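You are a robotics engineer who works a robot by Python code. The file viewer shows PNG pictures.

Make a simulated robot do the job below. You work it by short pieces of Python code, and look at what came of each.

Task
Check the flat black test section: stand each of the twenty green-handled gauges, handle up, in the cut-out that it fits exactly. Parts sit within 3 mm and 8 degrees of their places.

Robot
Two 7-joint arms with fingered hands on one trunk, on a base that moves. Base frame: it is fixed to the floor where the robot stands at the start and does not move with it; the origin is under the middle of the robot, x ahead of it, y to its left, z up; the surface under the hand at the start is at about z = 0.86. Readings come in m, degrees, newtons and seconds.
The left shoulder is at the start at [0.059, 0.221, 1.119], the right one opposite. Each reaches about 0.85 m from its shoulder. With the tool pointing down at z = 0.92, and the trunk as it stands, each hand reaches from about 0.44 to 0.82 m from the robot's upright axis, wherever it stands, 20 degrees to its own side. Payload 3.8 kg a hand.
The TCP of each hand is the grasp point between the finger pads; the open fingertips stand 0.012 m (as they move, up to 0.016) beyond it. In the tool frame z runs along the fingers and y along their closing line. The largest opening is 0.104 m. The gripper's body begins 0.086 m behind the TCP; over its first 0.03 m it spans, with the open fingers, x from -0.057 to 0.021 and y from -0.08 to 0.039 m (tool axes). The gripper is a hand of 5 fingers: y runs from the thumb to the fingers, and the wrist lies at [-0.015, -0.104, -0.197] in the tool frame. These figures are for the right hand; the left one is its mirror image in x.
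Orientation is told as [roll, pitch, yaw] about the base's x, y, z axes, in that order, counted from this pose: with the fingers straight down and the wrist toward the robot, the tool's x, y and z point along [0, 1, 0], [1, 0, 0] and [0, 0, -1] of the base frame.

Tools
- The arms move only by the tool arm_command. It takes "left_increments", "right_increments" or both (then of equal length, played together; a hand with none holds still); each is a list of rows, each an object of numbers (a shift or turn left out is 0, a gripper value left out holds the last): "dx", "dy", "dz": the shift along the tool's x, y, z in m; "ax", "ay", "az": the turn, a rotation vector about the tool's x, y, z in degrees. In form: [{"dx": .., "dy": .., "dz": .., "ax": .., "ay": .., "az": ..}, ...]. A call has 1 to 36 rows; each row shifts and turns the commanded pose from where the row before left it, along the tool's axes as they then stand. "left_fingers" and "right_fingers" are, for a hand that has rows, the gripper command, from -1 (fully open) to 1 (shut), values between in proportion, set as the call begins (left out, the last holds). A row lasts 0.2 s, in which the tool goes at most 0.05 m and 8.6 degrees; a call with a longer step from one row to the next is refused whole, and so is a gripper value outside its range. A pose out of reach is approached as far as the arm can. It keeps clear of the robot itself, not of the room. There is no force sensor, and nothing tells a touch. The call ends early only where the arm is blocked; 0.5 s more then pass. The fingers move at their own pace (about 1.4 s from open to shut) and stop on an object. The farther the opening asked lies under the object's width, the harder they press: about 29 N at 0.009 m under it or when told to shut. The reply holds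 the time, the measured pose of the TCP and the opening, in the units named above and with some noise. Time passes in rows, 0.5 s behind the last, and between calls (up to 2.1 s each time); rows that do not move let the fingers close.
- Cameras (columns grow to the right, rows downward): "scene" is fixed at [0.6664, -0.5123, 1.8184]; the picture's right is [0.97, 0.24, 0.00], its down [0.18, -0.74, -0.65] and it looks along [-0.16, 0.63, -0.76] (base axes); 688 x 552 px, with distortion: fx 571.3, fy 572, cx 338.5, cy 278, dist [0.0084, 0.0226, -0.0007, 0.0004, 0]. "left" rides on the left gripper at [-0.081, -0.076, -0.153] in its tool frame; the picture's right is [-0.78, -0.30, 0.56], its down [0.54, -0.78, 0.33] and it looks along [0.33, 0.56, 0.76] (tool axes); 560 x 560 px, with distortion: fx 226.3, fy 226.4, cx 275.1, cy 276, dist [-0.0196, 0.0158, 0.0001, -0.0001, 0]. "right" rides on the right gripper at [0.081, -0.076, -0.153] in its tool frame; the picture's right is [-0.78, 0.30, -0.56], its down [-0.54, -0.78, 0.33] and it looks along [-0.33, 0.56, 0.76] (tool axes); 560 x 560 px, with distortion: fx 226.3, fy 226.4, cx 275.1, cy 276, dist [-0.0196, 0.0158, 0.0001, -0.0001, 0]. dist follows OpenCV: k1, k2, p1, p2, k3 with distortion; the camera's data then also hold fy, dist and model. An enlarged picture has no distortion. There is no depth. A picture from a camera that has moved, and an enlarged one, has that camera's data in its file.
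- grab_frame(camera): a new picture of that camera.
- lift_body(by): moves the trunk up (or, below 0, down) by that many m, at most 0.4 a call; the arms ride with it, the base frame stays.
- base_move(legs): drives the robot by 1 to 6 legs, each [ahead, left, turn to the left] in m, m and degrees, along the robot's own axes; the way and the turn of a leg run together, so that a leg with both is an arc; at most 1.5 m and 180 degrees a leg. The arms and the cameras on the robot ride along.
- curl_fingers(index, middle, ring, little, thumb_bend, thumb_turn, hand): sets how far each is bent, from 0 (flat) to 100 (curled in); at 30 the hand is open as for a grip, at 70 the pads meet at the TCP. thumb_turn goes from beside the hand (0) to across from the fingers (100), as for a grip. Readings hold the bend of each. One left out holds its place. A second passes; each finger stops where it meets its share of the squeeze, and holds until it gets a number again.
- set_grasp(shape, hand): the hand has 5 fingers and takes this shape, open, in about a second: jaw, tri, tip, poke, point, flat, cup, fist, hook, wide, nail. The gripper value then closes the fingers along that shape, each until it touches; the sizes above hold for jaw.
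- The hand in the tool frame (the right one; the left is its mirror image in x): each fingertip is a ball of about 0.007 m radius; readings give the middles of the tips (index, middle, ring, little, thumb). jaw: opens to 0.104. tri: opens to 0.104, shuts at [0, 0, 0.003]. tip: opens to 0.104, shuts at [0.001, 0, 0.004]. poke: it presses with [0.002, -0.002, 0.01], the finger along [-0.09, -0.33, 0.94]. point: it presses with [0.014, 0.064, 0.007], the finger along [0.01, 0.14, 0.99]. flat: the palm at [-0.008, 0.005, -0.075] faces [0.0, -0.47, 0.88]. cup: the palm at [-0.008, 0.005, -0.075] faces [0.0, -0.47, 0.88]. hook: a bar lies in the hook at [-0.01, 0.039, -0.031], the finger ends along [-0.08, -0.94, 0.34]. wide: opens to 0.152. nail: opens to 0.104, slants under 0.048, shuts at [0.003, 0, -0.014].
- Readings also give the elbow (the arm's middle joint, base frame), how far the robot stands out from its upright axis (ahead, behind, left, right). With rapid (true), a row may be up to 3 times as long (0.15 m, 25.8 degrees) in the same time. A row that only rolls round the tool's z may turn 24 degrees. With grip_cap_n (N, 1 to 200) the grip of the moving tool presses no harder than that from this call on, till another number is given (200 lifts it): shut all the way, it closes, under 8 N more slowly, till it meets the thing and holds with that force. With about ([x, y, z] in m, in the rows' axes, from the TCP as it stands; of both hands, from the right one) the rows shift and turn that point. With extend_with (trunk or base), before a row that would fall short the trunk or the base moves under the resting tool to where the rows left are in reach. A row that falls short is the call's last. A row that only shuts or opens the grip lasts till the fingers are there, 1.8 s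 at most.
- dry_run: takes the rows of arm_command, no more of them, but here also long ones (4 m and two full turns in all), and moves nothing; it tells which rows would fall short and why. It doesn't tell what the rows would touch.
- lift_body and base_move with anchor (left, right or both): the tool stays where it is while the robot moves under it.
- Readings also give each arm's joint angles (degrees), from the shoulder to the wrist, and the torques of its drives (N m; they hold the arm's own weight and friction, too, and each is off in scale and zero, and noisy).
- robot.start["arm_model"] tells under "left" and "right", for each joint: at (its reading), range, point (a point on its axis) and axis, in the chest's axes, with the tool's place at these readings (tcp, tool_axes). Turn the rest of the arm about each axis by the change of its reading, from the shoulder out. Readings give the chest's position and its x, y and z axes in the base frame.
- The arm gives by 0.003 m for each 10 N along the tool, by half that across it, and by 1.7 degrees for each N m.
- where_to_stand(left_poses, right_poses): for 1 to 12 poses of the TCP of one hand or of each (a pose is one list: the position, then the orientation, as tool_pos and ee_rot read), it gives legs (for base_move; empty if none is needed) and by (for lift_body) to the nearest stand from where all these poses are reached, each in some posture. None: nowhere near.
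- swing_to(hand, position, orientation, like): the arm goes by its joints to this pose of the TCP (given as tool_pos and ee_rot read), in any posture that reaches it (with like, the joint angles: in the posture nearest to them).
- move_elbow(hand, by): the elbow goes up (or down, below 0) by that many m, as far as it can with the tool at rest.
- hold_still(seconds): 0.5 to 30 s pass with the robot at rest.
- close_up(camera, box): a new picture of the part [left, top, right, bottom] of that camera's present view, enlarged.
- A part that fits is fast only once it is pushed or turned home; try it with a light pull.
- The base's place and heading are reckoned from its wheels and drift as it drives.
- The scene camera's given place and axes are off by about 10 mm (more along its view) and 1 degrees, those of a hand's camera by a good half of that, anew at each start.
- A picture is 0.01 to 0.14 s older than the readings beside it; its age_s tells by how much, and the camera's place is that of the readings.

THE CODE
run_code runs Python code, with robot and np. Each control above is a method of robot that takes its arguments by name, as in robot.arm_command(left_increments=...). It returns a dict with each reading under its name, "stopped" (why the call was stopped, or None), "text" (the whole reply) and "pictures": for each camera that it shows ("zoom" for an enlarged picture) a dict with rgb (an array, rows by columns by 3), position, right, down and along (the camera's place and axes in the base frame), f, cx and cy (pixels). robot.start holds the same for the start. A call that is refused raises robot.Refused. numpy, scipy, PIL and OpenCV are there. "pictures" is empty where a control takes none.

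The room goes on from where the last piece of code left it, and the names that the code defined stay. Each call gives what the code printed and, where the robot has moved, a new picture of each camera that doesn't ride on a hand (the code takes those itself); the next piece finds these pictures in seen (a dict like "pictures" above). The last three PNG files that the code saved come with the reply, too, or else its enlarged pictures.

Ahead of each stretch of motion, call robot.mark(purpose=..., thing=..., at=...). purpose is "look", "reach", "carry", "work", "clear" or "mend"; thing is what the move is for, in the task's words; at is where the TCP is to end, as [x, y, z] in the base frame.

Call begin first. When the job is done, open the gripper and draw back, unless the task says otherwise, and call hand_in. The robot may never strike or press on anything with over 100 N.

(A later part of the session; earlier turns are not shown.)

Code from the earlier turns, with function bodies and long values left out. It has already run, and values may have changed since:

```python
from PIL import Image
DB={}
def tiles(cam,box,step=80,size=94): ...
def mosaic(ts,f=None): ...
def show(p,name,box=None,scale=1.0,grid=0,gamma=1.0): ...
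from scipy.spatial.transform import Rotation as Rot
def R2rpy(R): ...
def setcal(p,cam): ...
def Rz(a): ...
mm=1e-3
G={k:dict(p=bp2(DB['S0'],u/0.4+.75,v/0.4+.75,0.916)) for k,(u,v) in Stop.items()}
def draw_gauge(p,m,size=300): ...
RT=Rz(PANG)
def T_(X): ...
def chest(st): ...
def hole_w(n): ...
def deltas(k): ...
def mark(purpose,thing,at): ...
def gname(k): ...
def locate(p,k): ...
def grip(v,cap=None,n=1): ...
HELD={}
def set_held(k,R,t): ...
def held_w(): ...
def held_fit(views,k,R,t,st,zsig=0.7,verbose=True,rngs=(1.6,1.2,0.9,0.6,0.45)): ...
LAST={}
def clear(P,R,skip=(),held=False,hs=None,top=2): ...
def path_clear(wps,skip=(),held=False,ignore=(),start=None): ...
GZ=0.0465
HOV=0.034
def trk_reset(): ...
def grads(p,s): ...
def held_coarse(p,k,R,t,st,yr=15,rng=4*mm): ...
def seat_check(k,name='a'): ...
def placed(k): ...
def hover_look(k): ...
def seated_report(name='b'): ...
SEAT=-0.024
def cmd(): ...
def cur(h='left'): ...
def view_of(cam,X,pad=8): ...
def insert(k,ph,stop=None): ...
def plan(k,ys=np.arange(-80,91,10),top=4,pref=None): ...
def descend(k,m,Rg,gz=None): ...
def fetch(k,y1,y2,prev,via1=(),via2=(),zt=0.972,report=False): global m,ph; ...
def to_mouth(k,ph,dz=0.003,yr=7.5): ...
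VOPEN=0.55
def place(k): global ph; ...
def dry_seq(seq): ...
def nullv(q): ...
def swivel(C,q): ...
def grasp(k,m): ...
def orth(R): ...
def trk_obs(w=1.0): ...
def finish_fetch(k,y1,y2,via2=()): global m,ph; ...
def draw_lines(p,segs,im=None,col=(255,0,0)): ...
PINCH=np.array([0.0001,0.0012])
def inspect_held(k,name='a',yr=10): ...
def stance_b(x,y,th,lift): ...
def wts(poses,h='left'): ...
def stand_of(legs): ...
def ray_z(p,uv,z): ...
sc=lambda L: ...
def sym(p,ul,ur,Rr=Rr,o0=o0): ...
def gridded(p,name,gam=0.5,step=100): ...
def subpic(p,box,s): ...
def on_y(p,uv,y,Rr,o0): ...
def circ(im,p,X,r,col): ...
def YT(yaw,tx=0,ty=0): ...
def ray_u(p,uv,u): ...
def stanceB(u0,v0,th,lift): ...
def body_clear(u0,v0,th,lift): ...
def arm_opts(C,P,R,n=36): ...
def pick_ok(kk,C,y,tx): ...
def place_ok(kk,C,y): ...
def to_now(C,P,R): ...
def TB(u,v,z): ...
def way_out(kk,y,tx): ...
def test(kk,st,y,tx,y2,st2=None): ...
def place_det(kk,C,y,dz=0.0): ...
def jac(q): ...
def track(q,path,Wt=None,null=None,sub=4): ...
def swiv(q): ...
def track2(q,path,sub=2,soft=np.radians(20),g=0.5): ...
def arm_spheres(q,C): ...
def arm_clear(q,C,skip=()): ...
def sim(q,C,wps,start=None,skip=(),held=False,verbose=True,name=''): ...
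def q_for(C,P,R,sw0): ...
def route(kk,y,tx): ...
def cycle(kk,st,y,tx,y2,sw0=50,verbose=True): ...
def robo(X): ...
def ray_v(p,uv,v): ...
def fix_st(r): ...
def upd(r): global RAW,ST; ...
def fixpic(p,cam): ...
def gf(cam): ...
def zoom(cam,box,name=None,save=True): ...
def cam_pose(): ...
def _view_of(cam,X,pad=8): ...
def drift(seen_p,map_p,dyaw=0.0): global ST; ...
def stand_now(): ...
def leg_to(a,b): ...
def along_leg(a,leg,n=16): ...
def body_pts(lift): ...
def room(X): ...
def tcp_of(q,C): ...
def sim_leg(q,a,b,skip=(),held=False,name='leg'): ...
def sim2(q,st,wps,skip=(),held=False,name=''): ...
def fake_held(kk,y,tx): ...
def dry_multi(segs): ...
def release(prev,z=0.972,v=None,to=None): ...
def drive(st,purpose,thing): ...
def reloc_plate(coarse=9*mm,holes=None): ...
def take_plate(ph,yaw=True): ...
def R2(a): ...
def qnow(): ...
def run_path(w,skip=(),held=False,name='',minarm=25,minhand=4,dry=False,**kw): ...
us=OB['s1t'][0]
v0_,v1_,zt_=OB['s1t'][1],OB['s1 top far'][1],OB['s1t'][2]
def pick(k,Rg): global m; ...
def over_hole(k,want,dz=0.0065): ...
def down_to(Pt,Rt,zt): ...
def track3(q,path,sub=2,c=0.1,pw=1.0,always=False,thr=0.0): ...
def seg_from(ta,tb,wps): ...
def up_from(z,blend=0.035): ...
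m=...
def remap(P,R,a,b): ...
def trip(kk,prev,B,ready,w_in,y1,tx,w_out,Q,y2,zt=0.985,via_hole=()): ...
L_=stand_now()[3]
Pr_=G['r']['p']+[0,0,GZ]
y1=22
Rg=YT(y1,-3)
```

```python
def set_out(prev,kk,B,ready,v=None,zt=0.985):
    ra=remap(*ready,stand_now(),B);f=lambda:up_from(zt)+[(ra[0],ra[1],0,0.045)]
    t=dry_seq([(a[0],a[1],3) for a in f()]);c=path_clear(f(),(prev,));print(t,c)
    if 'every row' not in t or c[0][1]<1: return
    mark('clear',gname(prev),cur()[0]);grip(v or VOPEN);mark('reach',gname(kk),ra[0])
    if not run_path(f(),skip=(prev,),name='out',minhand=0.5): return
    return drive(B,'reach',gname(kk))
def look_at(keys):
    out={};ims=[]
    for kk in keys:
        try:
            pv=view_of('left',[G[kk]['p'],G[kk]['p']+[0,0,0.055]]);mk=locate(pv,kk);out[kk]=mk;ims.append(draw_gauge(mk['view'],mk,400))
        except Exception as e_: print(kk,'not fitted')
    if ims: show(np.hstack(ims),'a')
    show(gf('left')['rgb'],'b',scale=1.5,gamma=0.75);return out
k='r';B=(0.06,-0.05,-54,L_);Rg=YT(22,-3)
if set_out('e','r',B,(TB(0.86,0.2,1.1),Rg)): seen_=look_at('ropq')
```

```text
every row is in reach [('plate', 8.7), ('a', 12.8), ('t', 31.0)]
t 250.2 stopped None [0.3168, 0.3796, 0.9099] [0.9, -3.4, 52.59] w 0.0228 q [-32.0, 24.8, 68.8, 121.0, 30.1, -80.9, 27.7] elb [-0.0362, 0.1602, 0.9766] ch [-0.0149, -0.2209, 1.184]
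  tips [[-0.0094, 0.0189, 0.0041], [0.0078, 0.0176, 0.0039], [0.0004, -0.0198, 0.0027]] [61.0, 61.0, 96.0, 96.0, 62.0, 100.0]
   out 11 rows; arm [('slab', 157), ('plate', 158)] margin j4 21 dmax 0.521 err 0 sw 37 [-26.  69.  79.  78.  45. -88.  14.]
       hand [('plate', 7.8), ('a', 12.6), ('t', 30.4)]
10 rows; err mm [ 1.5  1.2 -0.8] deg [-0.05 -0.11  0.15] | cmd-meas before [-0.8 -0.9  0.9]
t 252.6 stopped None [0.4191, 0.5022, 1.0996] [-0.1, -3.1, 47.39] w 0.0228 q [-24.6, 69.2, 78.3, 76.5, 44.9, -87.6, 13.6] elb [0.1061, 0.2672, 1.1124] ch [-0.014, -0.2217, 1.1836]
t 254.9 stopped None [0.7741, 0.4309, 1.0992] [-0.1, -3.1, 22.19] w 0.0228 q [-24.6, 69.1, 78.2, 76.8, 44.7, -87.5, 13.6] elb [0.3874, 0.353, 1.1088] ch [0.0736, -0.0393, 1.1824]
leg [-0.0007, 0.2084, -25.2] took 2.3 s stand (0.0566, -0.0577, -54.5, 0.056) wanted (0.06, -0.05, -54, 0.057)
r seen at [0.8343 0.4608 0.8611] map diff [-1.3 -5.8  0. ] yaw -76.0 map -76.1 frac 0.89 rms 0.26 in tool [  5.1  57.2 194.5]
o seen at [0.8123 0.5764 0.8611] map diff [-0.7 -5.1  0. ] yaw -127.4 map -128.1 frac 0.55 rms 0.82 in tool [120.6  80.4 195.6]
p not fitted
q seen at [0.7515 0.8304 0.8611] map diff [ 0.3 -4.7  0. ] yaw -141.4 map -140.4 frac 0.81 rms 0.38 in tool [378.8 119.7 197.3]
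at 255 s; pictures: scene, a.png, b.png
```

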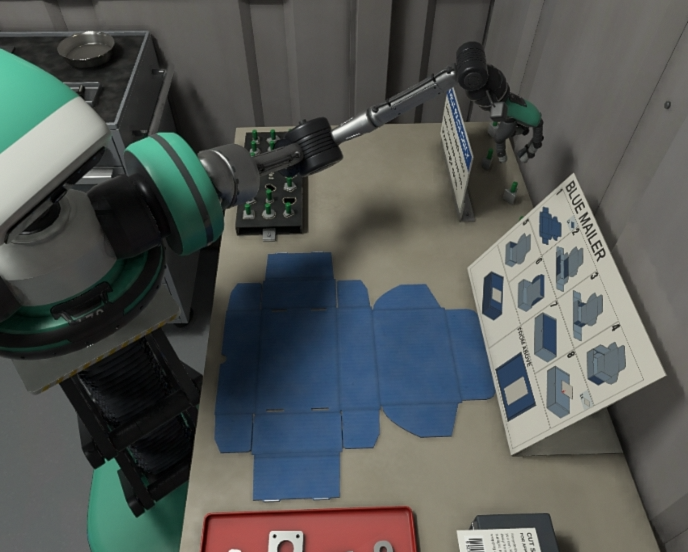

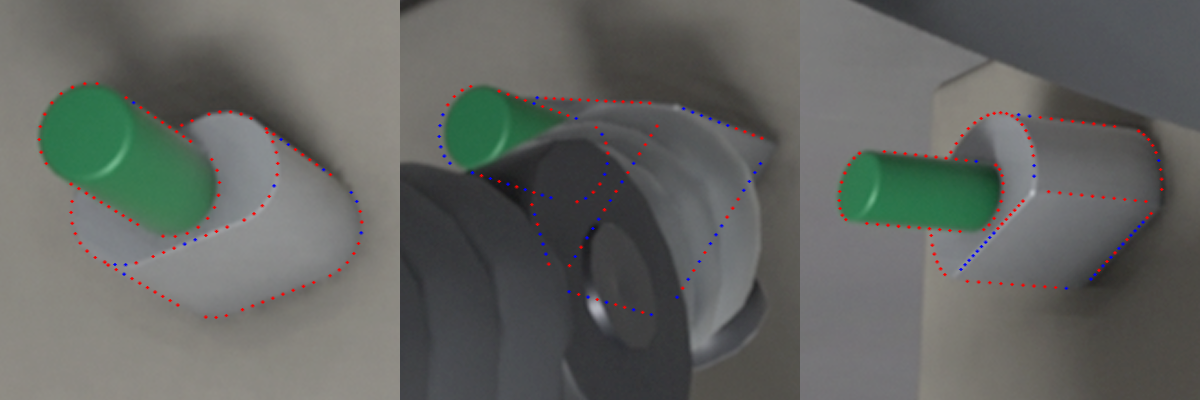

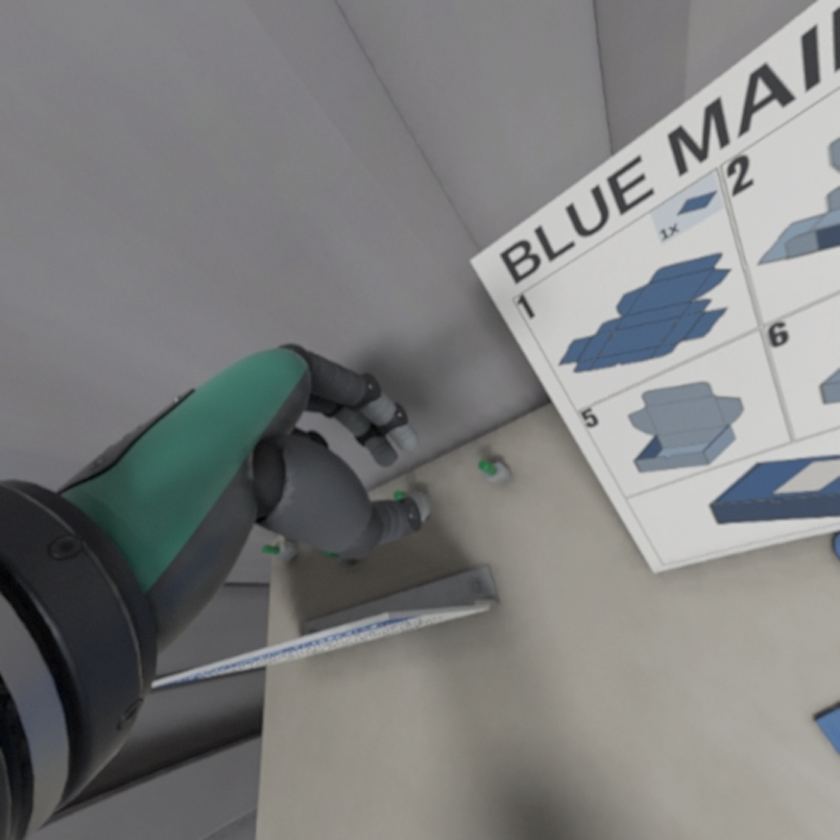

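```python
def take_gauges(ms):
    a=np.mean([ms[x]['t'] for x in ms],0);b=np.mean([G[x]['p'] for x in ms],0);drift(a,b)
take_gauges(seen_)
def come_down(k,Rg,via=()):
    global m
    Pg=G[k]['p']+[0,0,GZ]-Rg@np.r_[PINCH,0];w=list(via)+[(Pg+[0,0,0.085],Rg,0.04,0.04),(Pg+[0,0,HOV],Rg,0,0.02)]
    print('at grasp',clear(Pg,Rg,skip=(k,),top=3),dry_seq([(a[0],a[1],2) for a in w]+[(Pg,Rg,2)]));mark('reach',gname(k),Pg)
    if run_path(w,skip=(k,),name='down',minarm=15):
        m=hover_look(k);show(LAST['hov'],'a');show(gf('left')['rgb'],'b',scale=1.5,gamma=0.75);print('arm at grasp:',end='');sim(qnow(),chest(ST),[(Pg,Rg,0,0.012)],start=cur(),skip=(k,));return True
come_down('r',Rg)
```

```text
drift mended: mm [0.6 5.2] deg -0.00 | stand (0.0586, -0.0529, -54.5, 0.056)
at grasp [('wall', 15.5), ('sign1', 20.8), ('table', 35.5)] every row is in reach
   down 9 rows; arm [('sign1', 64), ('e', 137)] margin j6 29 dmax 0.580 err 0 sw 59 [-22.  72.  50.  54.  57. -57.  13.]
       hand [('wall', 15.5), ('sign1', 32.5), ('sign2', 56.9)]
9 rows; err mm [-2.  -1.1  0.4] deg [ 0.02 -0.14  0.15] | cmd-meas before [-0.  0. -0.]
t 257.2 stopped None [0.8323, 0.4646, 0.943] [0.0, -3.2, 22.19] w 0.0228 q [-21.0, 71.1, 50.2, 54.2, 55.2, -57.5, 13.0] elb [0.4057, 0.3471, 1.1067] ch [0.0726, -0.035, 1.185]
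r seen at [0.8348 0.4665 0.8611] map diff [-0.7 -0.1  0. ] yaw -75.6 map -76.1 frac 0.97 rms 0.37 in tool [ 0.6  0.9 34.4]
arm at grasp:    4 rows; arm [('sign1', 37), ('sign2', 128)] margin j1 46 dmax 0.586 err 0 sw 62 [-18.  71.  42.  51.  58. -52.  13.]
at 257 s; pictures: scene, a.png, b.png
```

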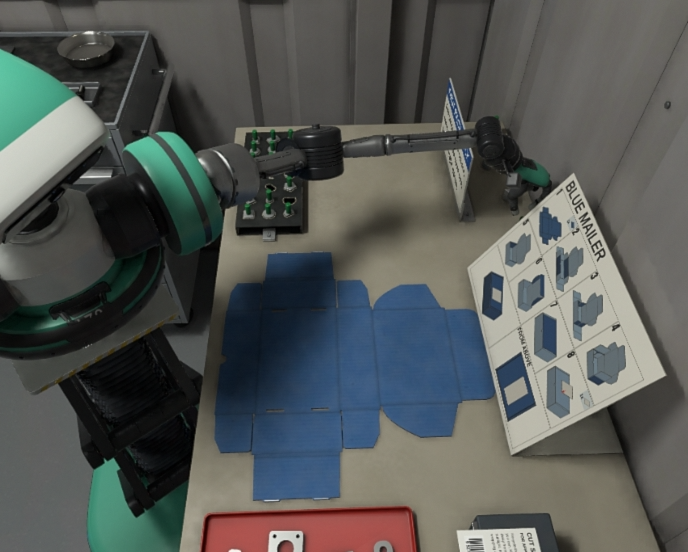

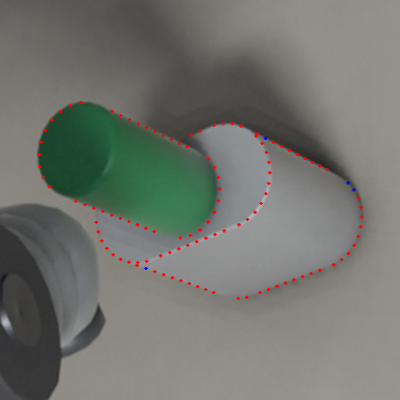

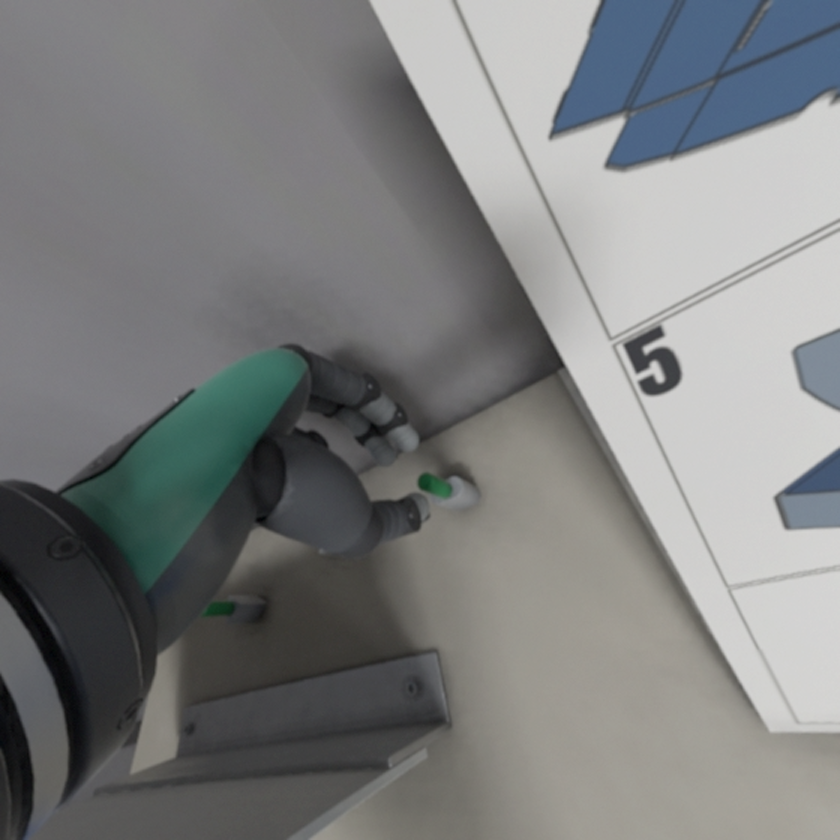

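```python
ok=pick('r',Rg)
try:
    pv=view_of('left',[G['p']['p'],G['p']['p']+[0,0,0.055]]);mk=locate(pv,'p');DB['Lp']=pv;show(draw_gauge(mk['view'],mk,400),'a')
except Exception as e_: print('p not fitted')
pw=setcal(mosaic(tiles('left',[0,370,330,560]),f=700),'left');DB['Lcorr2']=pw
segs=[((us,v0_,-0.03),(us,v0_,zt_)),((us,v0_,zt_),(us,v1_,zt_)),((us,v1_,-0.03),(us,v1_,zt_)),((us,v0_,-0.03),(us+0.04,v0_,-0.03)),((0.6311,-0.35,-0.0301),(0.6311,0.24,-0.0301))]
im=(255*(pw['rgb']/255.)**0.55).astype(np.uint8).copy();Image.fromarray(draw_lines(pw,segs,im)).save('c.png')
def plan_back(k,Q,top,y2):
    S=stand_now();p0,R0=cur();Pt,Rt=over_hole(k,y2)
    w1=[(p0+[0,0,0.012],R0,0.002,0.012),(p0+[0,0,0.08],R0,0.04,0.035)]+top
    q2=sim(qnow(),chest(ST),w1,start=cur(),skip=(k,),name='lift')[0];print('       hand',path_clear(w1,(k,),True,ignore=('table',)))
    sim_leg(q2,S,Q,skip=(k,),held=True);sim2(q2,Q,down_to(Pt,Rt,0.98),skip=(k,),held=True,name='to hole')
    print(dry_multi([(S,[(a[0],a[1],2) for a in w1]),(Q,[(np.r_[Pt[:2],0.98],Rt,8),(Pt+[0,0,-0.031],Rt,3)])]));return w1
if ok: Q=(-0.06,-0.17,-28,L_);w1=plan_back('r',Q,[(TB(0.855,0.2,1.122),Rg,0,0.045)],69)
```

```text
4 rows; err mm [0.6 1.6 0.2] deg [ 0.02 -0.17  0.13] | cmd-meas before [ 0.7  0.4 -0.2]
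t 258.4 stopped None [0.8355, 0.4684, 0.9083] [0.0, -3.2, 22.19] w 0.0228 q [-17.9, 70.7, 43.1, 50.8, 57.2, -52.5, 12.6] elb [0.4073, 0.3421, 1.1033] ch [0.0726, -0.035, 1.1849]
r seen at [0.8352 0.4665 0.8611] map diff [-0.3 -0.1  0. ] yaw -76.1 map -76.1 frac 0.89 rms 0.56 in tool [-1.4  0.1  0.1]
t 259.7 stopped None [0.8358, 0.4682, 0.9078] [0.1, -3.2, 22.19] w 0.0034 q [-17.8, 70.7, 42.9, 50.7, 57.3, -52.4, 12.6] elb [0.4073, 0.3421, 1.1033] ch [0.0728, -0.0349, 1.1849]
  tips [[-0.0083, 0.0126, 0.0035], [0.009, 0.0081, 0.0041], [0.0006, -0.0076, 0.0022]] [65.0, 70.0, 96.0, 98.0, 69.0, 100.0]
coarse top 0.57 [4.3 1.9] score 0.767 yaw 2.5 tilt [3.2 1. ]
held r dx [ 0.39  0.86 -1.79  0.23 -0.59  0.12] sd [0.2  0.15 0.49 0.15 0.26 0.39] n [(74, 85)] med 0.38
in tool: bottom [-0.8 -1.5 46.1] grip pt [-1.6  4.   2.4] axis deg [-1.   7.1]
moved by [0.9 0.7 0.2] yaw 0.7
lean in hand 7.2
p not fitted
tool at hole [0.362  0.3646 0.9424] [-1.  -7.1 68.6] seated clearance [('plate', 8.4), ('b', 13.0), ('t', 13.8)]
   lift 9 rows; arm [('sign1', 43), ('sign2', 132)] margin j6 24 dmax 0.585 err 0 sw 34 [-23.  70.  80.  78.  44. -91.  13.]
       hand [('wall', 14.9), ('sign1', 20.1), ('sign2', 39.4)]
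   leg [-0.012, -0.1674, 26.5] body (27, 'rail') [('sign1', 16.2), ('wall', 96.7), ('sign2', 97.4)] hand ends at [0.533 0.416 1.117] yaw 49
   to hole 12 rows; arm [('slab', 149), ('k', 149)] margin j4 17 dmax 0.513 err 0 sw 32 [-28.  18.  78. 127.  24. -87.  31.]
       hand [('plate', 4.9), ('c', 17.0), ('g', 22.3)]
every row is in reach
at 260 s; pictures: scene, b.png, c.png
```

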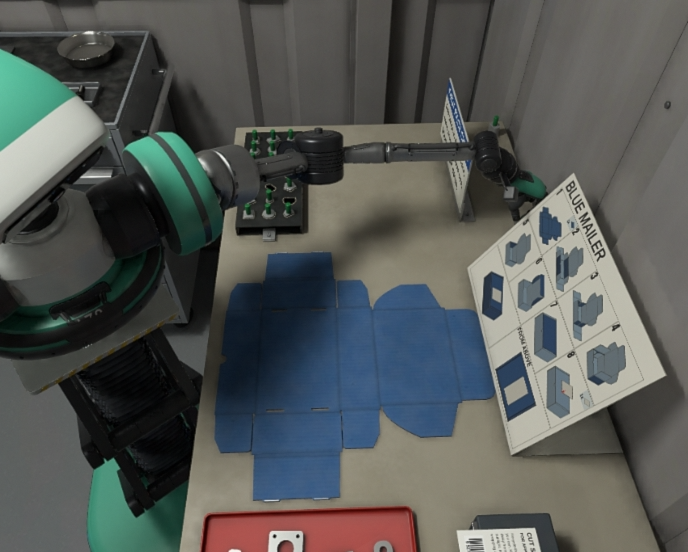

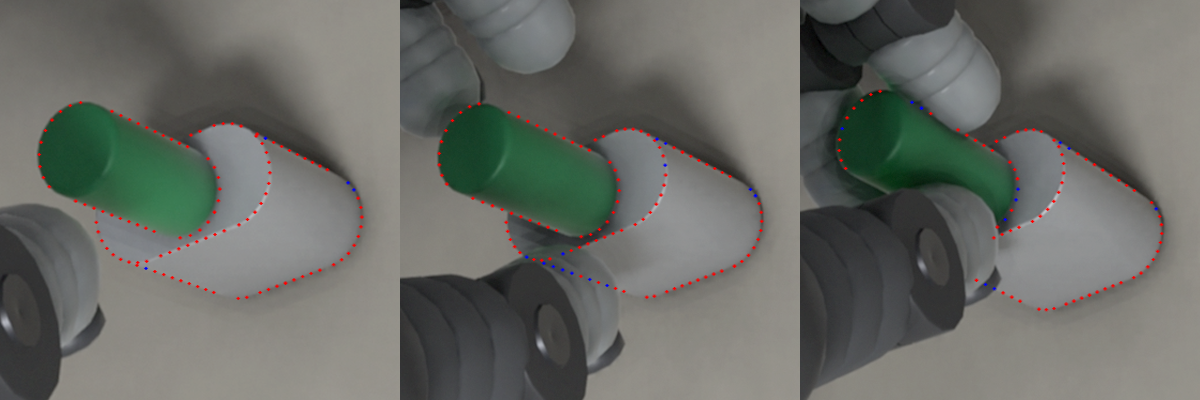

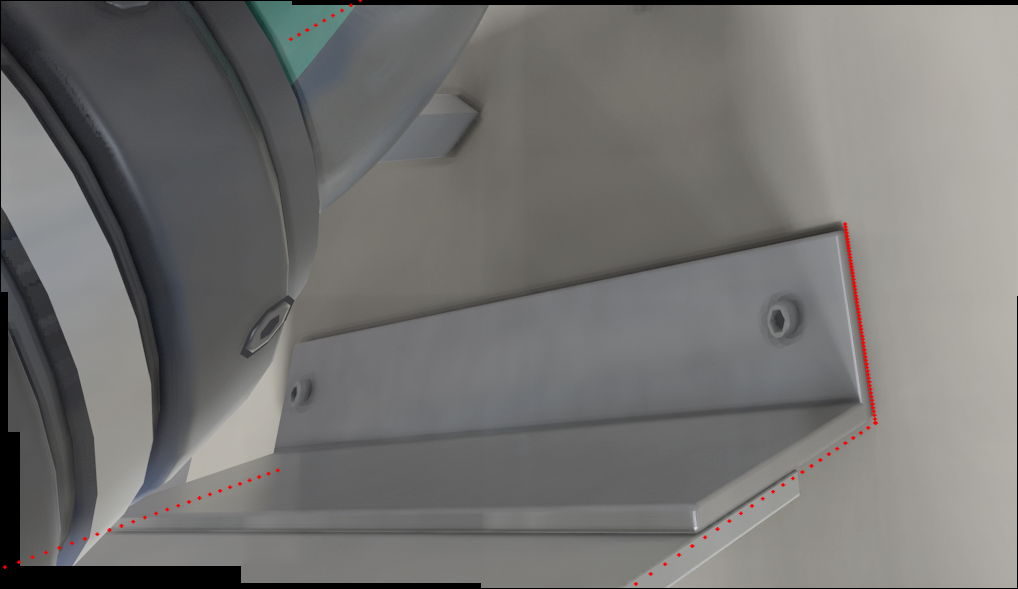

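```python
def check_held(k,name='a',yr=10):
    Rk,tk=held_w();prev=(HELD['R'].copy(),HELD['t'].copy());p=view_of('left',[tk,tk+[0,0,0.055]])
    Rk,tk=held_coarse(p,k,Rk,tk,ST,yr=yr,rng=3*mm);R1,t1,ms=held_fit([p],k,Rk,tk,ST,zsig=1,rngs=(1,.8,.6,.45));set_held(k,R1,t1)
    print('slip in hand mm',((HELD['t']-prev[1])/mm).round(1),'deg',np.degrees(Rot.from_matrix(HELD['R']@prev[0].T).as_rotvec()).round(1),[ST['left_fingertips'][i] for i in(0,1,4)],ST['left_bend']);show(draw_gauge(p,ms[0],600),name)
p0,R0=cur();mark('carry',gname(k),w1[-1][0])
if run_path([(p0+[0,0,0.016],R0,0,0.008)],skip=(k,),held=True,name='lift',post=1): check_held(k)
```

```text
lift 3 rows; arm [('sign1', 40), ('sign2', 131)] margin j1 47 dmax 0.586 err 0 sw 59 [-19.  71.  46.  52.  57. -54.  12.]
       hand [('wall', 14.9), ('sign1', 20.1), ('sign2', 39.4)]
4 rows; err mm [ 0.8 -0.4  0.8] deg [ 0.01 -0.    0.  ] | cmd-meas before [-0.3 -0.7  0.2]
t 261.0 stopped None [0.836, 0.4676, 0.9261] [0.1, -3.2, 22.19] w 0.0028 q [-18.4, 71.4, 45.3, 51.4, 56.6, -54.6, 12.4] elb [0.4087, 0.3436, 1.1036] ch [0.0727, -0.0349, 1.1849]
coarse top 0.96 [0.3 1.1] score 0.740 yaw -5.0 tilt [ 3.8 -0.1]
held r dx [ 1.62 -0.83 -0.23 -0.81 -1.62  1.4 ] sd [0.23 0.17 0.49 0.21 0.37 0.55] n [(76, 81)] med 0.72
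in tool: bottom [ 0.2 -0.6 45.3] grip pt [-1.9  3.5  1.5] axis deg [-2.7  5.3]
slip in hand mm [ 1.1  0.9 -1.3] deg [-1.7  1.1  5.3] [[-0.0094, 0.0103, 0.0046], [0.0094, 0.0066, 0.0037], [0.0006, -0.0076, 0.0022]] [67.0, 70.0, 100.0, 100.0, 70.0, 100.0]
at 261 s; pictures: scene, a.png
```

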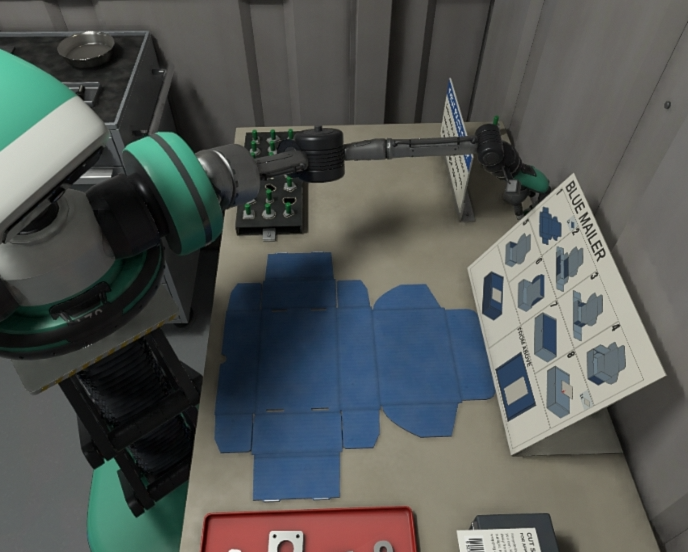

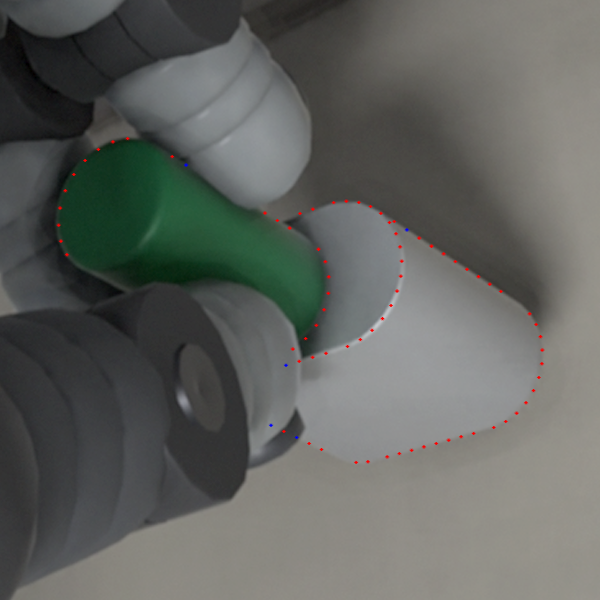

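```python
def carry_back(k,Q,w1):
    mark('carry',gname(k),w1[-1][0])
    if not run_path(w1,skip=(k,),held=True,name='lift'): return
    S=stand_now();P,R=cur();out={}
    for st in along_leg(S,leg_to(S,Q),30):
        for n,v in clear(*remap(P,R,st,S),(k,),True,top=3): out[n]=min(out.get(n,1e9),v)
    print('on the leg',sorted(out.items(),key=lambda x:x[1])[:3]);check_held(k,'b')
    if min(out.values())<12: print('too near');return
    drive(Q,'carry',gname(k));print([ST['left_fingertips'][i] for i in(0,1,4)]);return reloc_plate()
p0,R0=cur();ph=carry_back(k,Q,[(p0+[0,0,0.07],R0,0.04,0.035),(TB(0.855,0.2,1.124),Rg,0,0.045)])
```

```text
lift 9 rows; arm [('sign1', 55), ('sign2', 137)] margin j6 23 dmax 0.584 err 0 sw 33 [-23.  70.  80.  78.  44. -92.  12.]
       hand [('wall', 14.2), ('sign1', 24.2), ('sign2', 47.1)]
9 rows; err mm [-0.3  0.3 -0.5] deg [ 0.05 -0.08 -0.18] | cmd-meas before [-0.4  0.2 -0.6]
t 263.3 stopped None [0.7633, 0.4344, 1.1236] [0.0, -3.2, 21.79] w 0.0019 q [-21.7, 70.0, 79.7, 77.6, 43.2, -91.7, 11.8] elb [0.3968, 0.3531, 1.1139] ch [0.0727, -0.0348, 1.1853]
on the leg [('sign1', 24.1), ('sign2', 92.2), ('wall', 92.9)]
coarse top 0.96 [0.1 0. ] score 0.797 yaw 0.0 tilt [ 3.  -0.7]
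held r dx [ 0.34 -0.12 -0.77 -0.42 -0.65  0.66] sd [0.23 0.15 0.48 0.19 0.34 0.49] n [(74, 80)] med 0.67
in tool: bottom [-0.9 -1.1 44.6] grip pt [-2.5  3.   0.8] axis deg [-2.   5.3]
slip in hand mm [-1.2 -0.5 -0.7] deg [ 0.1 -0.7  0.7] [[-0.0094, 0.0103, 0.0046], [0.0084, 0.0075, 0.0048], [0.0006, -0.0076, 0.0022]] [66.0, 70.0, 100.0, 100.0, 70.0, 100.0]
t 265.5 stopped None [0.3877, 0.554, 1.1243] [-0.1, -3.0, 49.29] w 0.0021 q [-21.7, 70.0, 79.7, 77.8, 43.2, -91.8, 11.9] elb [0.0976, 0.312, 1.1141] ch [-0.0072, -0.1812, 1.1854]
leg [-0.012, -0.1674, 26.5] took 2.2 s stand (-0.0598, -0.171, -26.4, 0.058) wanted (-0.06, -0.17, -28, 0.057)
[[-0.0094, 0.0103, 0.0046], [0.0083, 0.0075, 0.0037], [0.0006, -0.0076, 0.0022]]
plate [-0.11 -0.04 -0.05 -0.4   4.65  0.33] 277 rms 0.23 frac 0.95 ['A1', 'A2', 'A3', 'A5', 'A6', 'A7', 'B1', 'B3', 'B5', 'B6', 'C1', 'C2', 'C3', 'C4', 'C5']
at 266 s; pictures: scene, b.png, c.png
```

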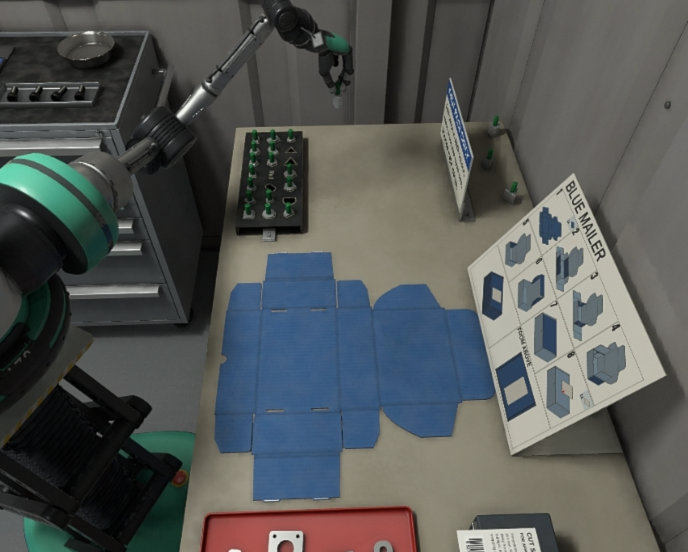

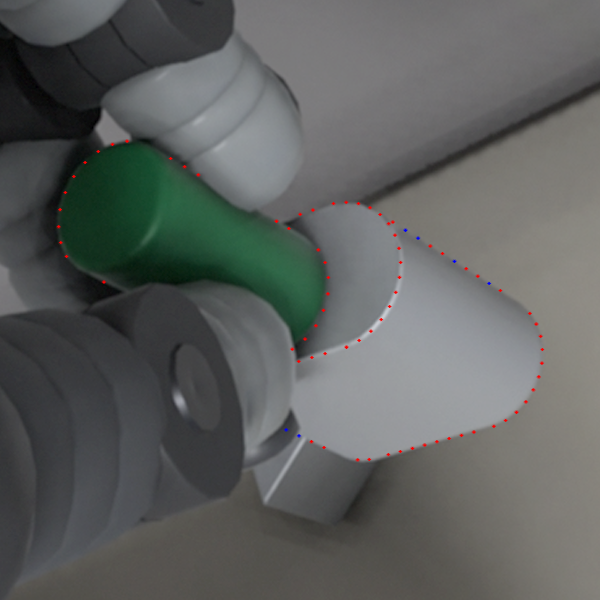

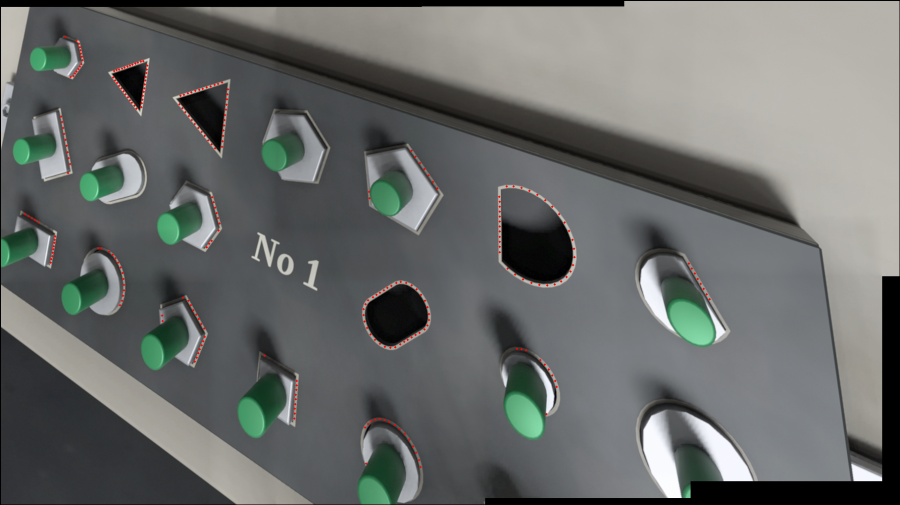

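```python
take_plate(ph,yaw=True)
def to_hole(k,y2,zt=0.98,via=()):
    global ph
    Pt,Rt=over_hole(k,y2);w=list(via)+down_to(Pt,Rt,zt);print(dry_seq([(a[0],a[1],4) for a in w]+[(Pt+[0,0,-0.031],Rt,2)]));mark('carry',gname(k),Pt+[0,0,SEAT-0.0065])
    if run_path(w,skip=(k,),held=True,name='to hole',post=1):
        print([ST['left_fingertips'][i] for i in(0,1,4)],ST['left_bend']);ph=inspect_held(k)
to_hole('r',70)
```

```text
drift mended: mm [ 0.4 -4.6] deg 0.05 | stand (-0.0602, -0.1759, -26.35, 0.058)
tool at hole [0.3622 0.3657 0.9404] [-2.  -5.3 74.6] seated clearance [('plate', 7.1), ('t', 11.2), ('c', 14.8)]
every row is in reach
   to hole 12 rows; arm [('slab', 147), ('table', 148)] margin j6 18 dmax 0.513 err 0 sw 32 [-27.  20.  76. 124.  21. -90.  35.]
       hand [('plate', 4.9), ('c', 17.0), ('t', 21.8)]
13 rows; err mm [ 1.2  0.1 -1.1] deg [-0.01  0.23  0.07] | cmd-meas before [ 0. -0.  0.]
t 268.3 stopped None [0.2458, 0.4538, 0.9395] [-1.8, -5.3, 74.64] w 0.0021 q [-26.5, 20.3, 75.9, 124.3, 20.4, -90.2, 35.0] elb [-0.0353, 0.1801, 0.955] ch [-0.0064, -0.1859, 1.1853]
[[-0.0094, 0.0103, 0.0046], [0.0083, 0.0075, 0.0037], [0.0006, -0.0076, 0.0022]] [66.0, 70.0, 100.0, 100.0, 70.0, 100.0]
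plate [ 0.06 -0.11  0.05  1.09 -0.84  1.18] 135 0.2 ['A2', 'A3', 'A6', 'B5', 'B6', 'C5', 'C6']
coarse top 0.93 [ 0. -0.] score 0.845 yaw 2.5 tilt [-0.  0.]
held r dx [-0.05  0.11 -0.54 -0.21  0.58 -0.85] sd [0.23 0.15 0.45 0.15 0.37 0.49] n [(77, 79)] med 0.41
  rel: bottom mm [-0.14  1.42  3.33] tilt deg [0.2  0.12] yaw 1.98
scene shift [0.68 0.31 0.02]
held r dx [-0.12 -0.   -0.01 -0.03  0.15 -0.15] sd [0.18 0.13 0.37 0.09 0.21 0.24] n [(76, 78), (74, 83)] med 0.4
  rel: bottom mm [-0.17  1.48  3.18] tilt deg [0.19 0.24] yaw 1.96
in tool: bottom [-0.7 -0.7 45.6] grip pt [-2.1  3.5  1.8] axis deg [-1.8  5.5]
slip in hand mm [0.3 0.5 1. ] deg [ 0.1 -0.  -2. ]
at 268 s; pictures: scene, a.png
```

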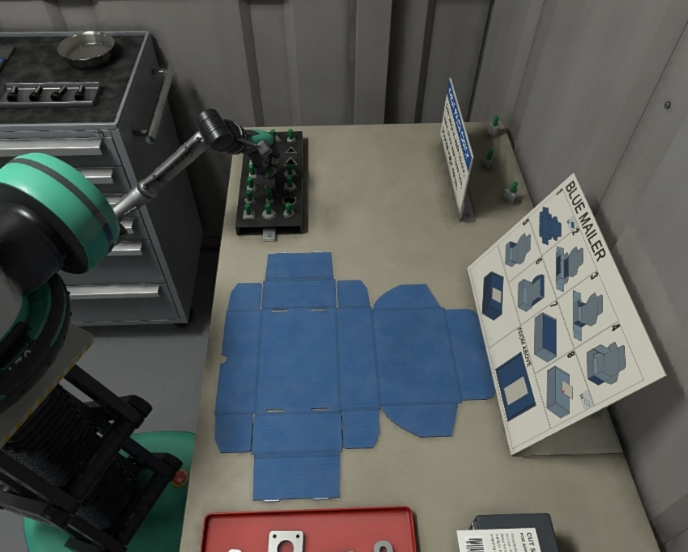

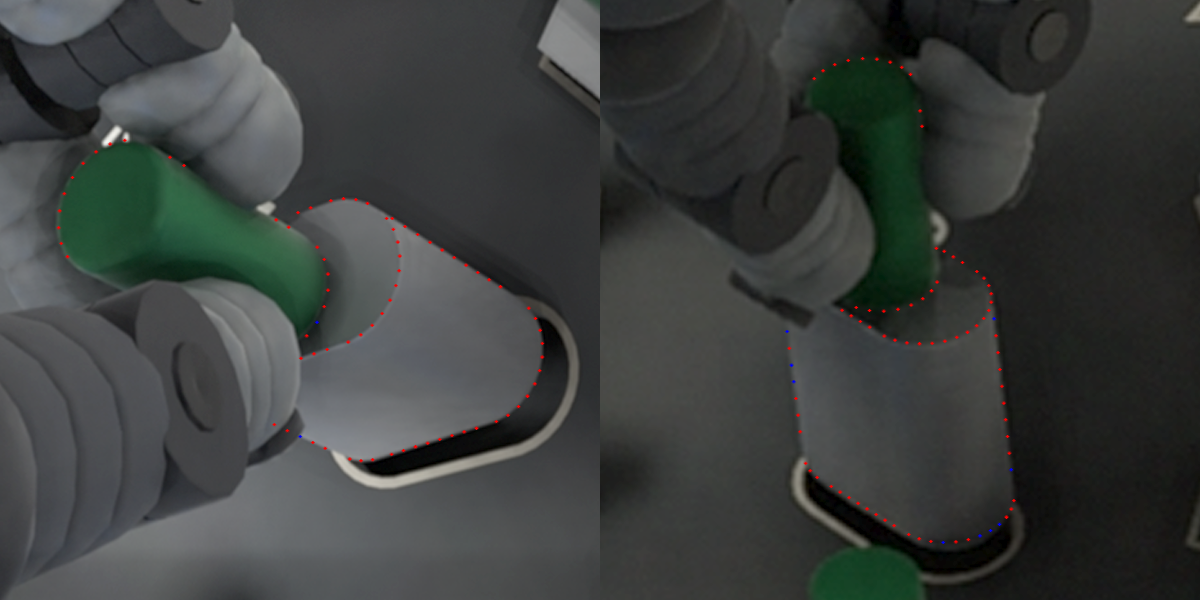

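```python
z=place(k)
print(z)
```

```text
2 rows; err mm [-1.   0.6 -0.8] deg [-0.11 -0.18 -0.03] | cmd-meas before [-0.5 -0.1  0.5]
t 269.1 stopped None [0.2439, 0.4532, 0.9381] [-2.1, -5.4, 72.64] w 0.0021 q [-27.8, 19.6, 76.6, 124.7, 22.5, -88.6, 33.8] elb [-0.0414, 0.1745, 0.9578] ch [-0.0066, -0.1858, 1.1857]
[[-0.0094, 0.0103, 0.0046], [0.0083, 0.0075, 0.0037], [0.0006, -0.0076, 0.0022]] [66.0, 70.0, 100.0, 100.0, 70.0, 100.0]
plate [ 0.03 -0.07  0.    1.43 -0.32  0.59] 132 0.24 ['A3', 'A5', 'A6', 'B5', 'B6', 'C5', 'C6']
coarse top 0.95 [-0.2  0.4] score 0.836 yaw 0.0 tilt [-0.5  0.7]
held r dx [ 0.6   0.31  0.19  0.03 -0.19 -0.21] sd [0.22 0.14 0.44 0.13 0.36 0.48] n [(78, 81)] med 0.33
  rel: bottom mm [-1.23  0.07  2.61] tilt deg [-0.13  0.13] yaw 0.21
scene shift [ 1.18  0.38 -0.13]
held r dx [-0.02  0.04 -0.09  0.06 -0.07  0.16] sd [0.18 0.12 0.36 0.08 0.2  0.23] n [(78, 81), (69, 83)] med 0.54
  rel: bottom mm [-1.2  -0.01  2.77] tilt deg [-0.09  0.15] yaw 0.12
in tool: bottom [-0.6 -0.6 45.7] grip pt [-2.1  3.6  1.9] axis deg [-1.9  5.5]
slip in hand mm [0.  0.  0.1] deg [ 0.   0.  -0.1]
8 rows; err mm [ 0.2 -1.   0.3] deg [ 0.38 -0.03  0.06] | cmd-meas before [ 0.2 -0.4  0.6]
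t 271.1 stopped None [0.2453, 0.4517, 0.9118] [-1.7, -6.0, 72.54] w 0.0021 q [-27.6, 16.7, 73.4, 123.6, 19.5, -84.1, 34.1] elb [-0.0446, 0.1577, 0.9511] ch [-0.0068, -0.1861, 1.1857]
[[-0.0094, 0.0103, 0.0046], [0.0077, 0.0074, 0.0023], [0.0006, -0.0076, 0.0022]] [66.0, 70.0, 100.0, 100.0, 70.0, 100.0]
depth by handle top: -25.7 mm (seat -24.0) score 0.54 | by arm -24.1 map only
-0.025749999999999995
at 271 s; pictures: scene, b.png, a.png
```

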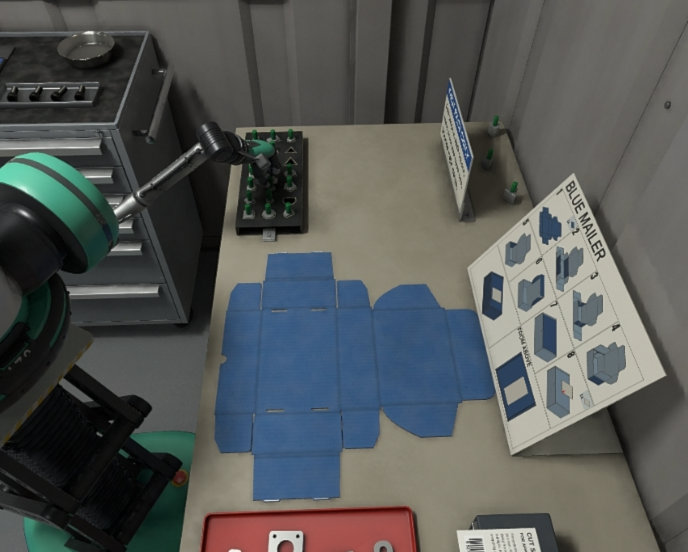

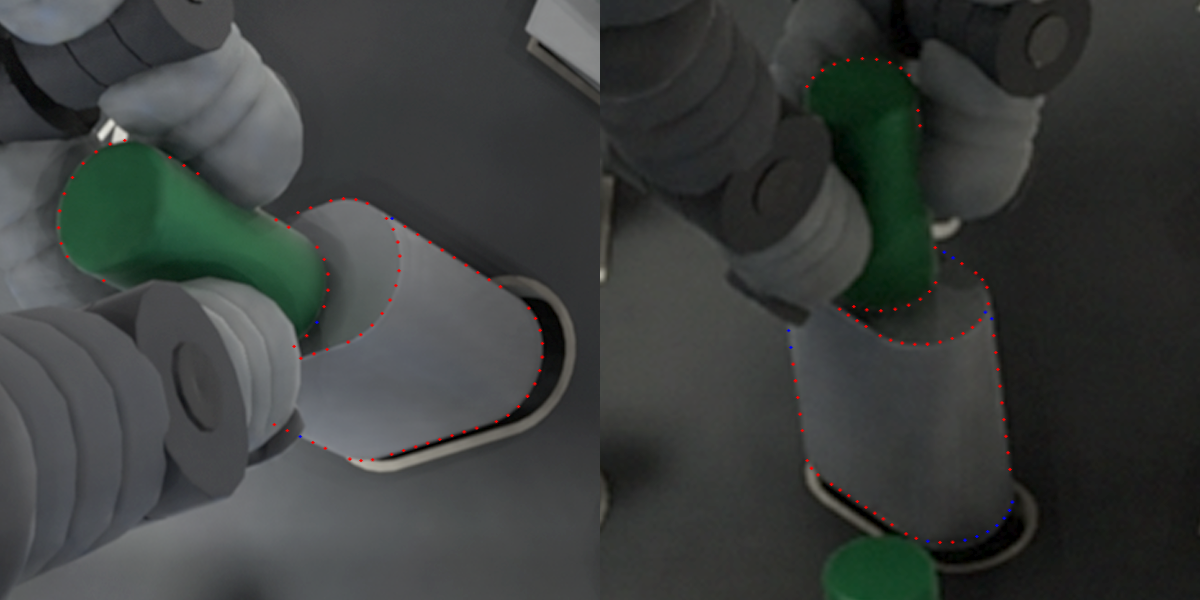

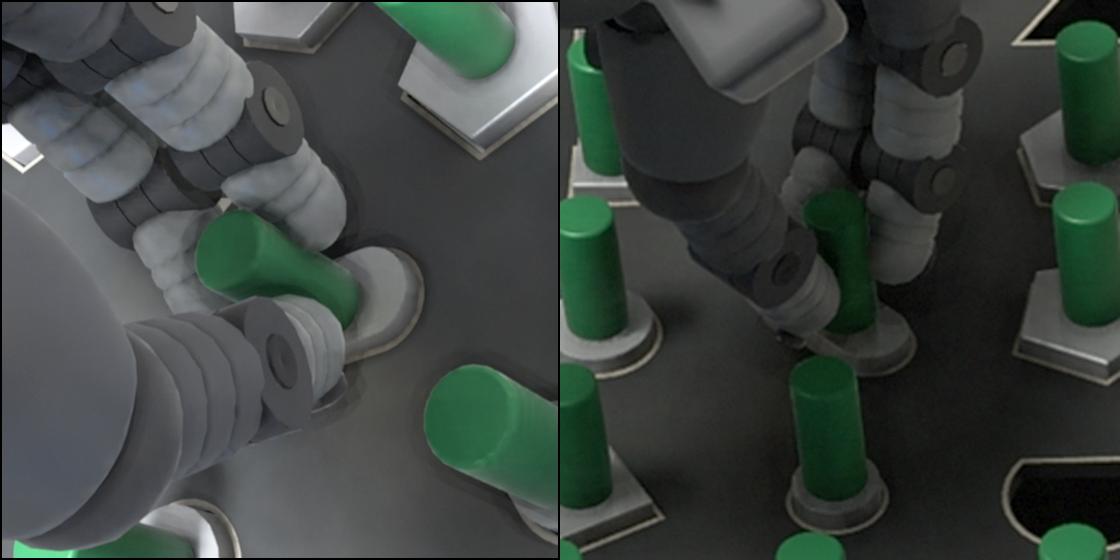

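```python
placed('r');take_plate(LAST['ph'],yaw=False);L_=stand_now()[3]
Po=G['o']['p']+[0,0,GZ];print(np.round(deltas('o')),[(y,tx,clear(Po,YT(y,tx),skip=('o',),top=2)) for y in(50,56,62) for tx in(0,-2)])
y1=56;Rg=YT(y1,-2)
for B,Q,rd in (((0.068,0.09,-62,L_),(-0.02,-0.03,-32,L_),(0.895,0.31,1.1)),((0.062,0.11,-57,L_),(-0.04,0.0,-30,L_),(0.895,0.31,1.1))):
    print(B,Q,rd)
    trip('o','r',B,(TB(*rd),Rg),[(Po+[0,0,0.085],Rg,0.04,0.04)],y1,-2,[(Po+[0,0,0.08],Rg,0.04,0.035),(TB(rd[0],rd[1],1.124),YT(35,-2),0,0.04)],Q,y1-66)
```

```text
drift mended: mm [-1.4  0.3] deg -0.00 | stand (-0.0613, -0.1749, -26.45, 0.058)
[-66.  54.] [(50, 0, [('wall', 8.3), ('sign1', 28.8)]), (50, -2, [('wall', 9.3), ('sign1', 23.5)]), (56, 0, [('wall', 9.8), ('sign1', 31.6)]), (56, -2, [('wall', 10.8), ('sign1', 27.5)]), (62, 0, [('wall', 11.7), ('sign1', 35.5)]), (62, -2, [('wall', 12.6), ('sign1', 31.8)])]
(0.068, 0.09, -62, 0.058) (-0.02, -0.03, -32, 0.058) (0.895, 0.31, 1.1)
ready now at [0.484 0.485 1.1  ] yaw 92
   out 11 rows; arm [('slab', 147), ('table', 148)] margin j6 13 dmax 0.538 err 0 sw 36 [-21.  71.  76.  72.  21. -99.  43.]
       hand [('plate', 7.9), ('t', 11.4), ('b', 13.5)]
   leg [-0.0936, 0.2846, -35.55] body (24, 'rail') [('sign1', 32.9), ('wall', 64.7), ('arm:t', 127)] hand ends at [0.891 0.325 1.097] yaw 57
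   in 10 rows; arm [('sign1', 22), ('e', 133)] margin j6 17 dmax 0.584 err 0 sw 58 [-18.  69.  45.  52.  32. -69.  56.]
       hand [('wall', 10.8), ('sign1', 27.5), ('table', 35.9)]
   back 9 rows; arm [('sign1', 30), ('e', 136)] margin j6 20 dmax 0.583 err 0 sw 30 [-21.  72.  82.  72.  30. -95.  22.]
       hand [('wall', 10.8), ('sign1', 27.5), ('sign2', 66.3)]
   leg [0.0281, -0.1479, 30.0] body (24, 'rail') [('sign1', 24.0), ('wall', 56.7), ('arm:c', 133)] hand ends at [0.586 0.574 1.124] yaw 65
   to hole 14 rows; arm [('g', 89), ('slab', 91)] margin j6 7 dmax 0.531 err 0 sw 19 [ -20.   27.   93.  103.   69. -105.  -50.]
       hand [('plate', 4.9), ('m', 13.9), ('f', 16.2)]
   DRY every row is in reach
(0.062, 0.11, -57, 0.058) (-0.04, 0.0, -30, 0.058) (0.895, 0.31, 1.1)
ready now at [0.554 0.421 1.1  ] yaw 87
   out 11 rows; arm [('plate', 139), ('slab', 140)] margin j6 13 dmax 0.544 err 0 sw 49 [-15.  79.  57.  69.  31. -97.  52.]
       hand [('plate', 7.9), ('t', 11.4), ('b', 13.5)]
   leg [-0.0988, 0.2982, -30.55] body (25, 'rail') [('sign1', 32.2), ('wall', 64.7), ('sign2', 152.9)] hand ends at [0.891 0.325 1.096] yaw 57
   in 10 rows; arm [('sign1', 30), ('wall', 139)] margin j6 19 dmax 0.591 err 0 sw 109 [-37.  95.  18.  48.  72. -55.  72.]
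       hand [('wall', 10.8), ('sign1', 27.5), ('table', 35.9)]
   back 9 rows; arm [('sign1', 39), ('wall', 140)] margin j6 23 dmax 0.589 err 0 sw 41 [-11.  78.  62.  70.  37. -92.  30.]
       hand [('wall', 10.8), ('sign1', 27.5), ('sign2', 66.3)]
   leg [0.0017, -0.1514, 27.0] body (25, 'rail') [('sign1', 24.0), ('wall', 56.7), ('arm:c', 152)] hand ends at [0.611 0.556 1.124] yaw 62
   to hole 14 rows; arm [('cab', 89), ('slab', 93)] margin j6 9 dmax 0.535 err 0 sw 19 [ -17.   27.   85.  108.   67. -104.  -44.]
       hand [('plate', 4.9), ('m', 13.9), ('f', 16.2)]
   DRY every row is in reach
at 271 s; pictures: scene
```

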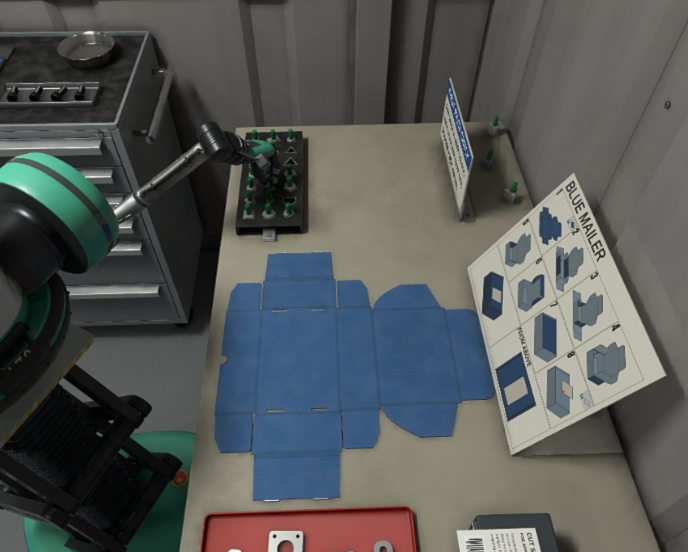

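```python
k='o';B=(0.063,0.10,-60,L_);print(body_clear(*B));y1=58;Rg=YT(y1,-1.5);PINCH=np.array([0.0004,0.0012])
if set_out('r','o',B,(TB(0.895,0.31,1.1),Rg)): seen_=look_at('opq');print(body_clear(*stand_now()))
```

```text
(27, 'rail')
every row is in reach [('plate', 7.9), ('t', 11.4), ('b', 13.5)]
t 272.6 stopped None [0.2438, 0.453, 0.9097] [-1.7, -5.8, 72.54] w 0.0237 q [-27.5, 16.6, 73.4, 123.6, 19.5, -84.0, 34.1] elb [-0.047, 0.1591, 0.9487] ch [-0.0082, -0.1857, 1.1857]
  tips [[-0.0086, 0.0191, 0.0035], [0.009, 0.0185, 0.0042], [0.0002, -0.0194, 0.0024]] [61.0, 61.0, 97.0, 97.0, 62.0, 100.0]
   out 11 rows; arm [('plate', 144), ('slab', 144)] margin j6 12 dmax 0.545 err 0 sw 42 [-18.  76.  67.  69.  25. -99.  49.]
       hand [('plate', 7.5), ('t', 11.5), ('b', 14.2)]
11 rows; err mm [-0.7  0.4  0.1] deg [-0.02 -0.06 -0.19] | cmd-meas before [-0.2 -0.3  0.7]
t 275.3 stopped None [0.3631, 0.5879, 1.0998] [0.0, -1.5, 91.34] w 0.0239 q [-18.7, 75.5, 68.2, 69.4, 24.8, -99.3, 48.2] elb [0.1163, 0.3149, 1.1324] ch [-0.0071, -0.1854, 1.1829]
t 278.1 stopped None [0.7606, 0.5681, 1.1012] [-0.1, -1.6, 58.94] w 0.0239 q [-18.7, 75.5, 68.2, 69.4, 24.8, -99.3, 48.2] elb [0.404, 0.464, 1.1298] ch [0.0328, 0.1128, 1.1839]
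leg [-0.099, 0.2896, -33.55] took 2.8 s stand (0.0652, 0.1023, -59.05, 0.056) wanted (0.063, 0.1, -60, 0.058)
o seen at [0.81   0.5771 0.8611] map diff [-3.  -4.5  0. ] yaw -127.9 map -128.1 frac 0.89 rms 0.33 in tool [-37.2  28.1 194.5]
p seen at [0.7447 0.6886 0.8611] map diff [-3.3 -4.3  0. ] yaw -132.3 map -132.7 frac 0.85 rms 0.37 in tool [ 76.3  89.8 196. ]
q not fitted
(23, 'rail')
at 278 s; pictures: scene, a.png, b.png
```

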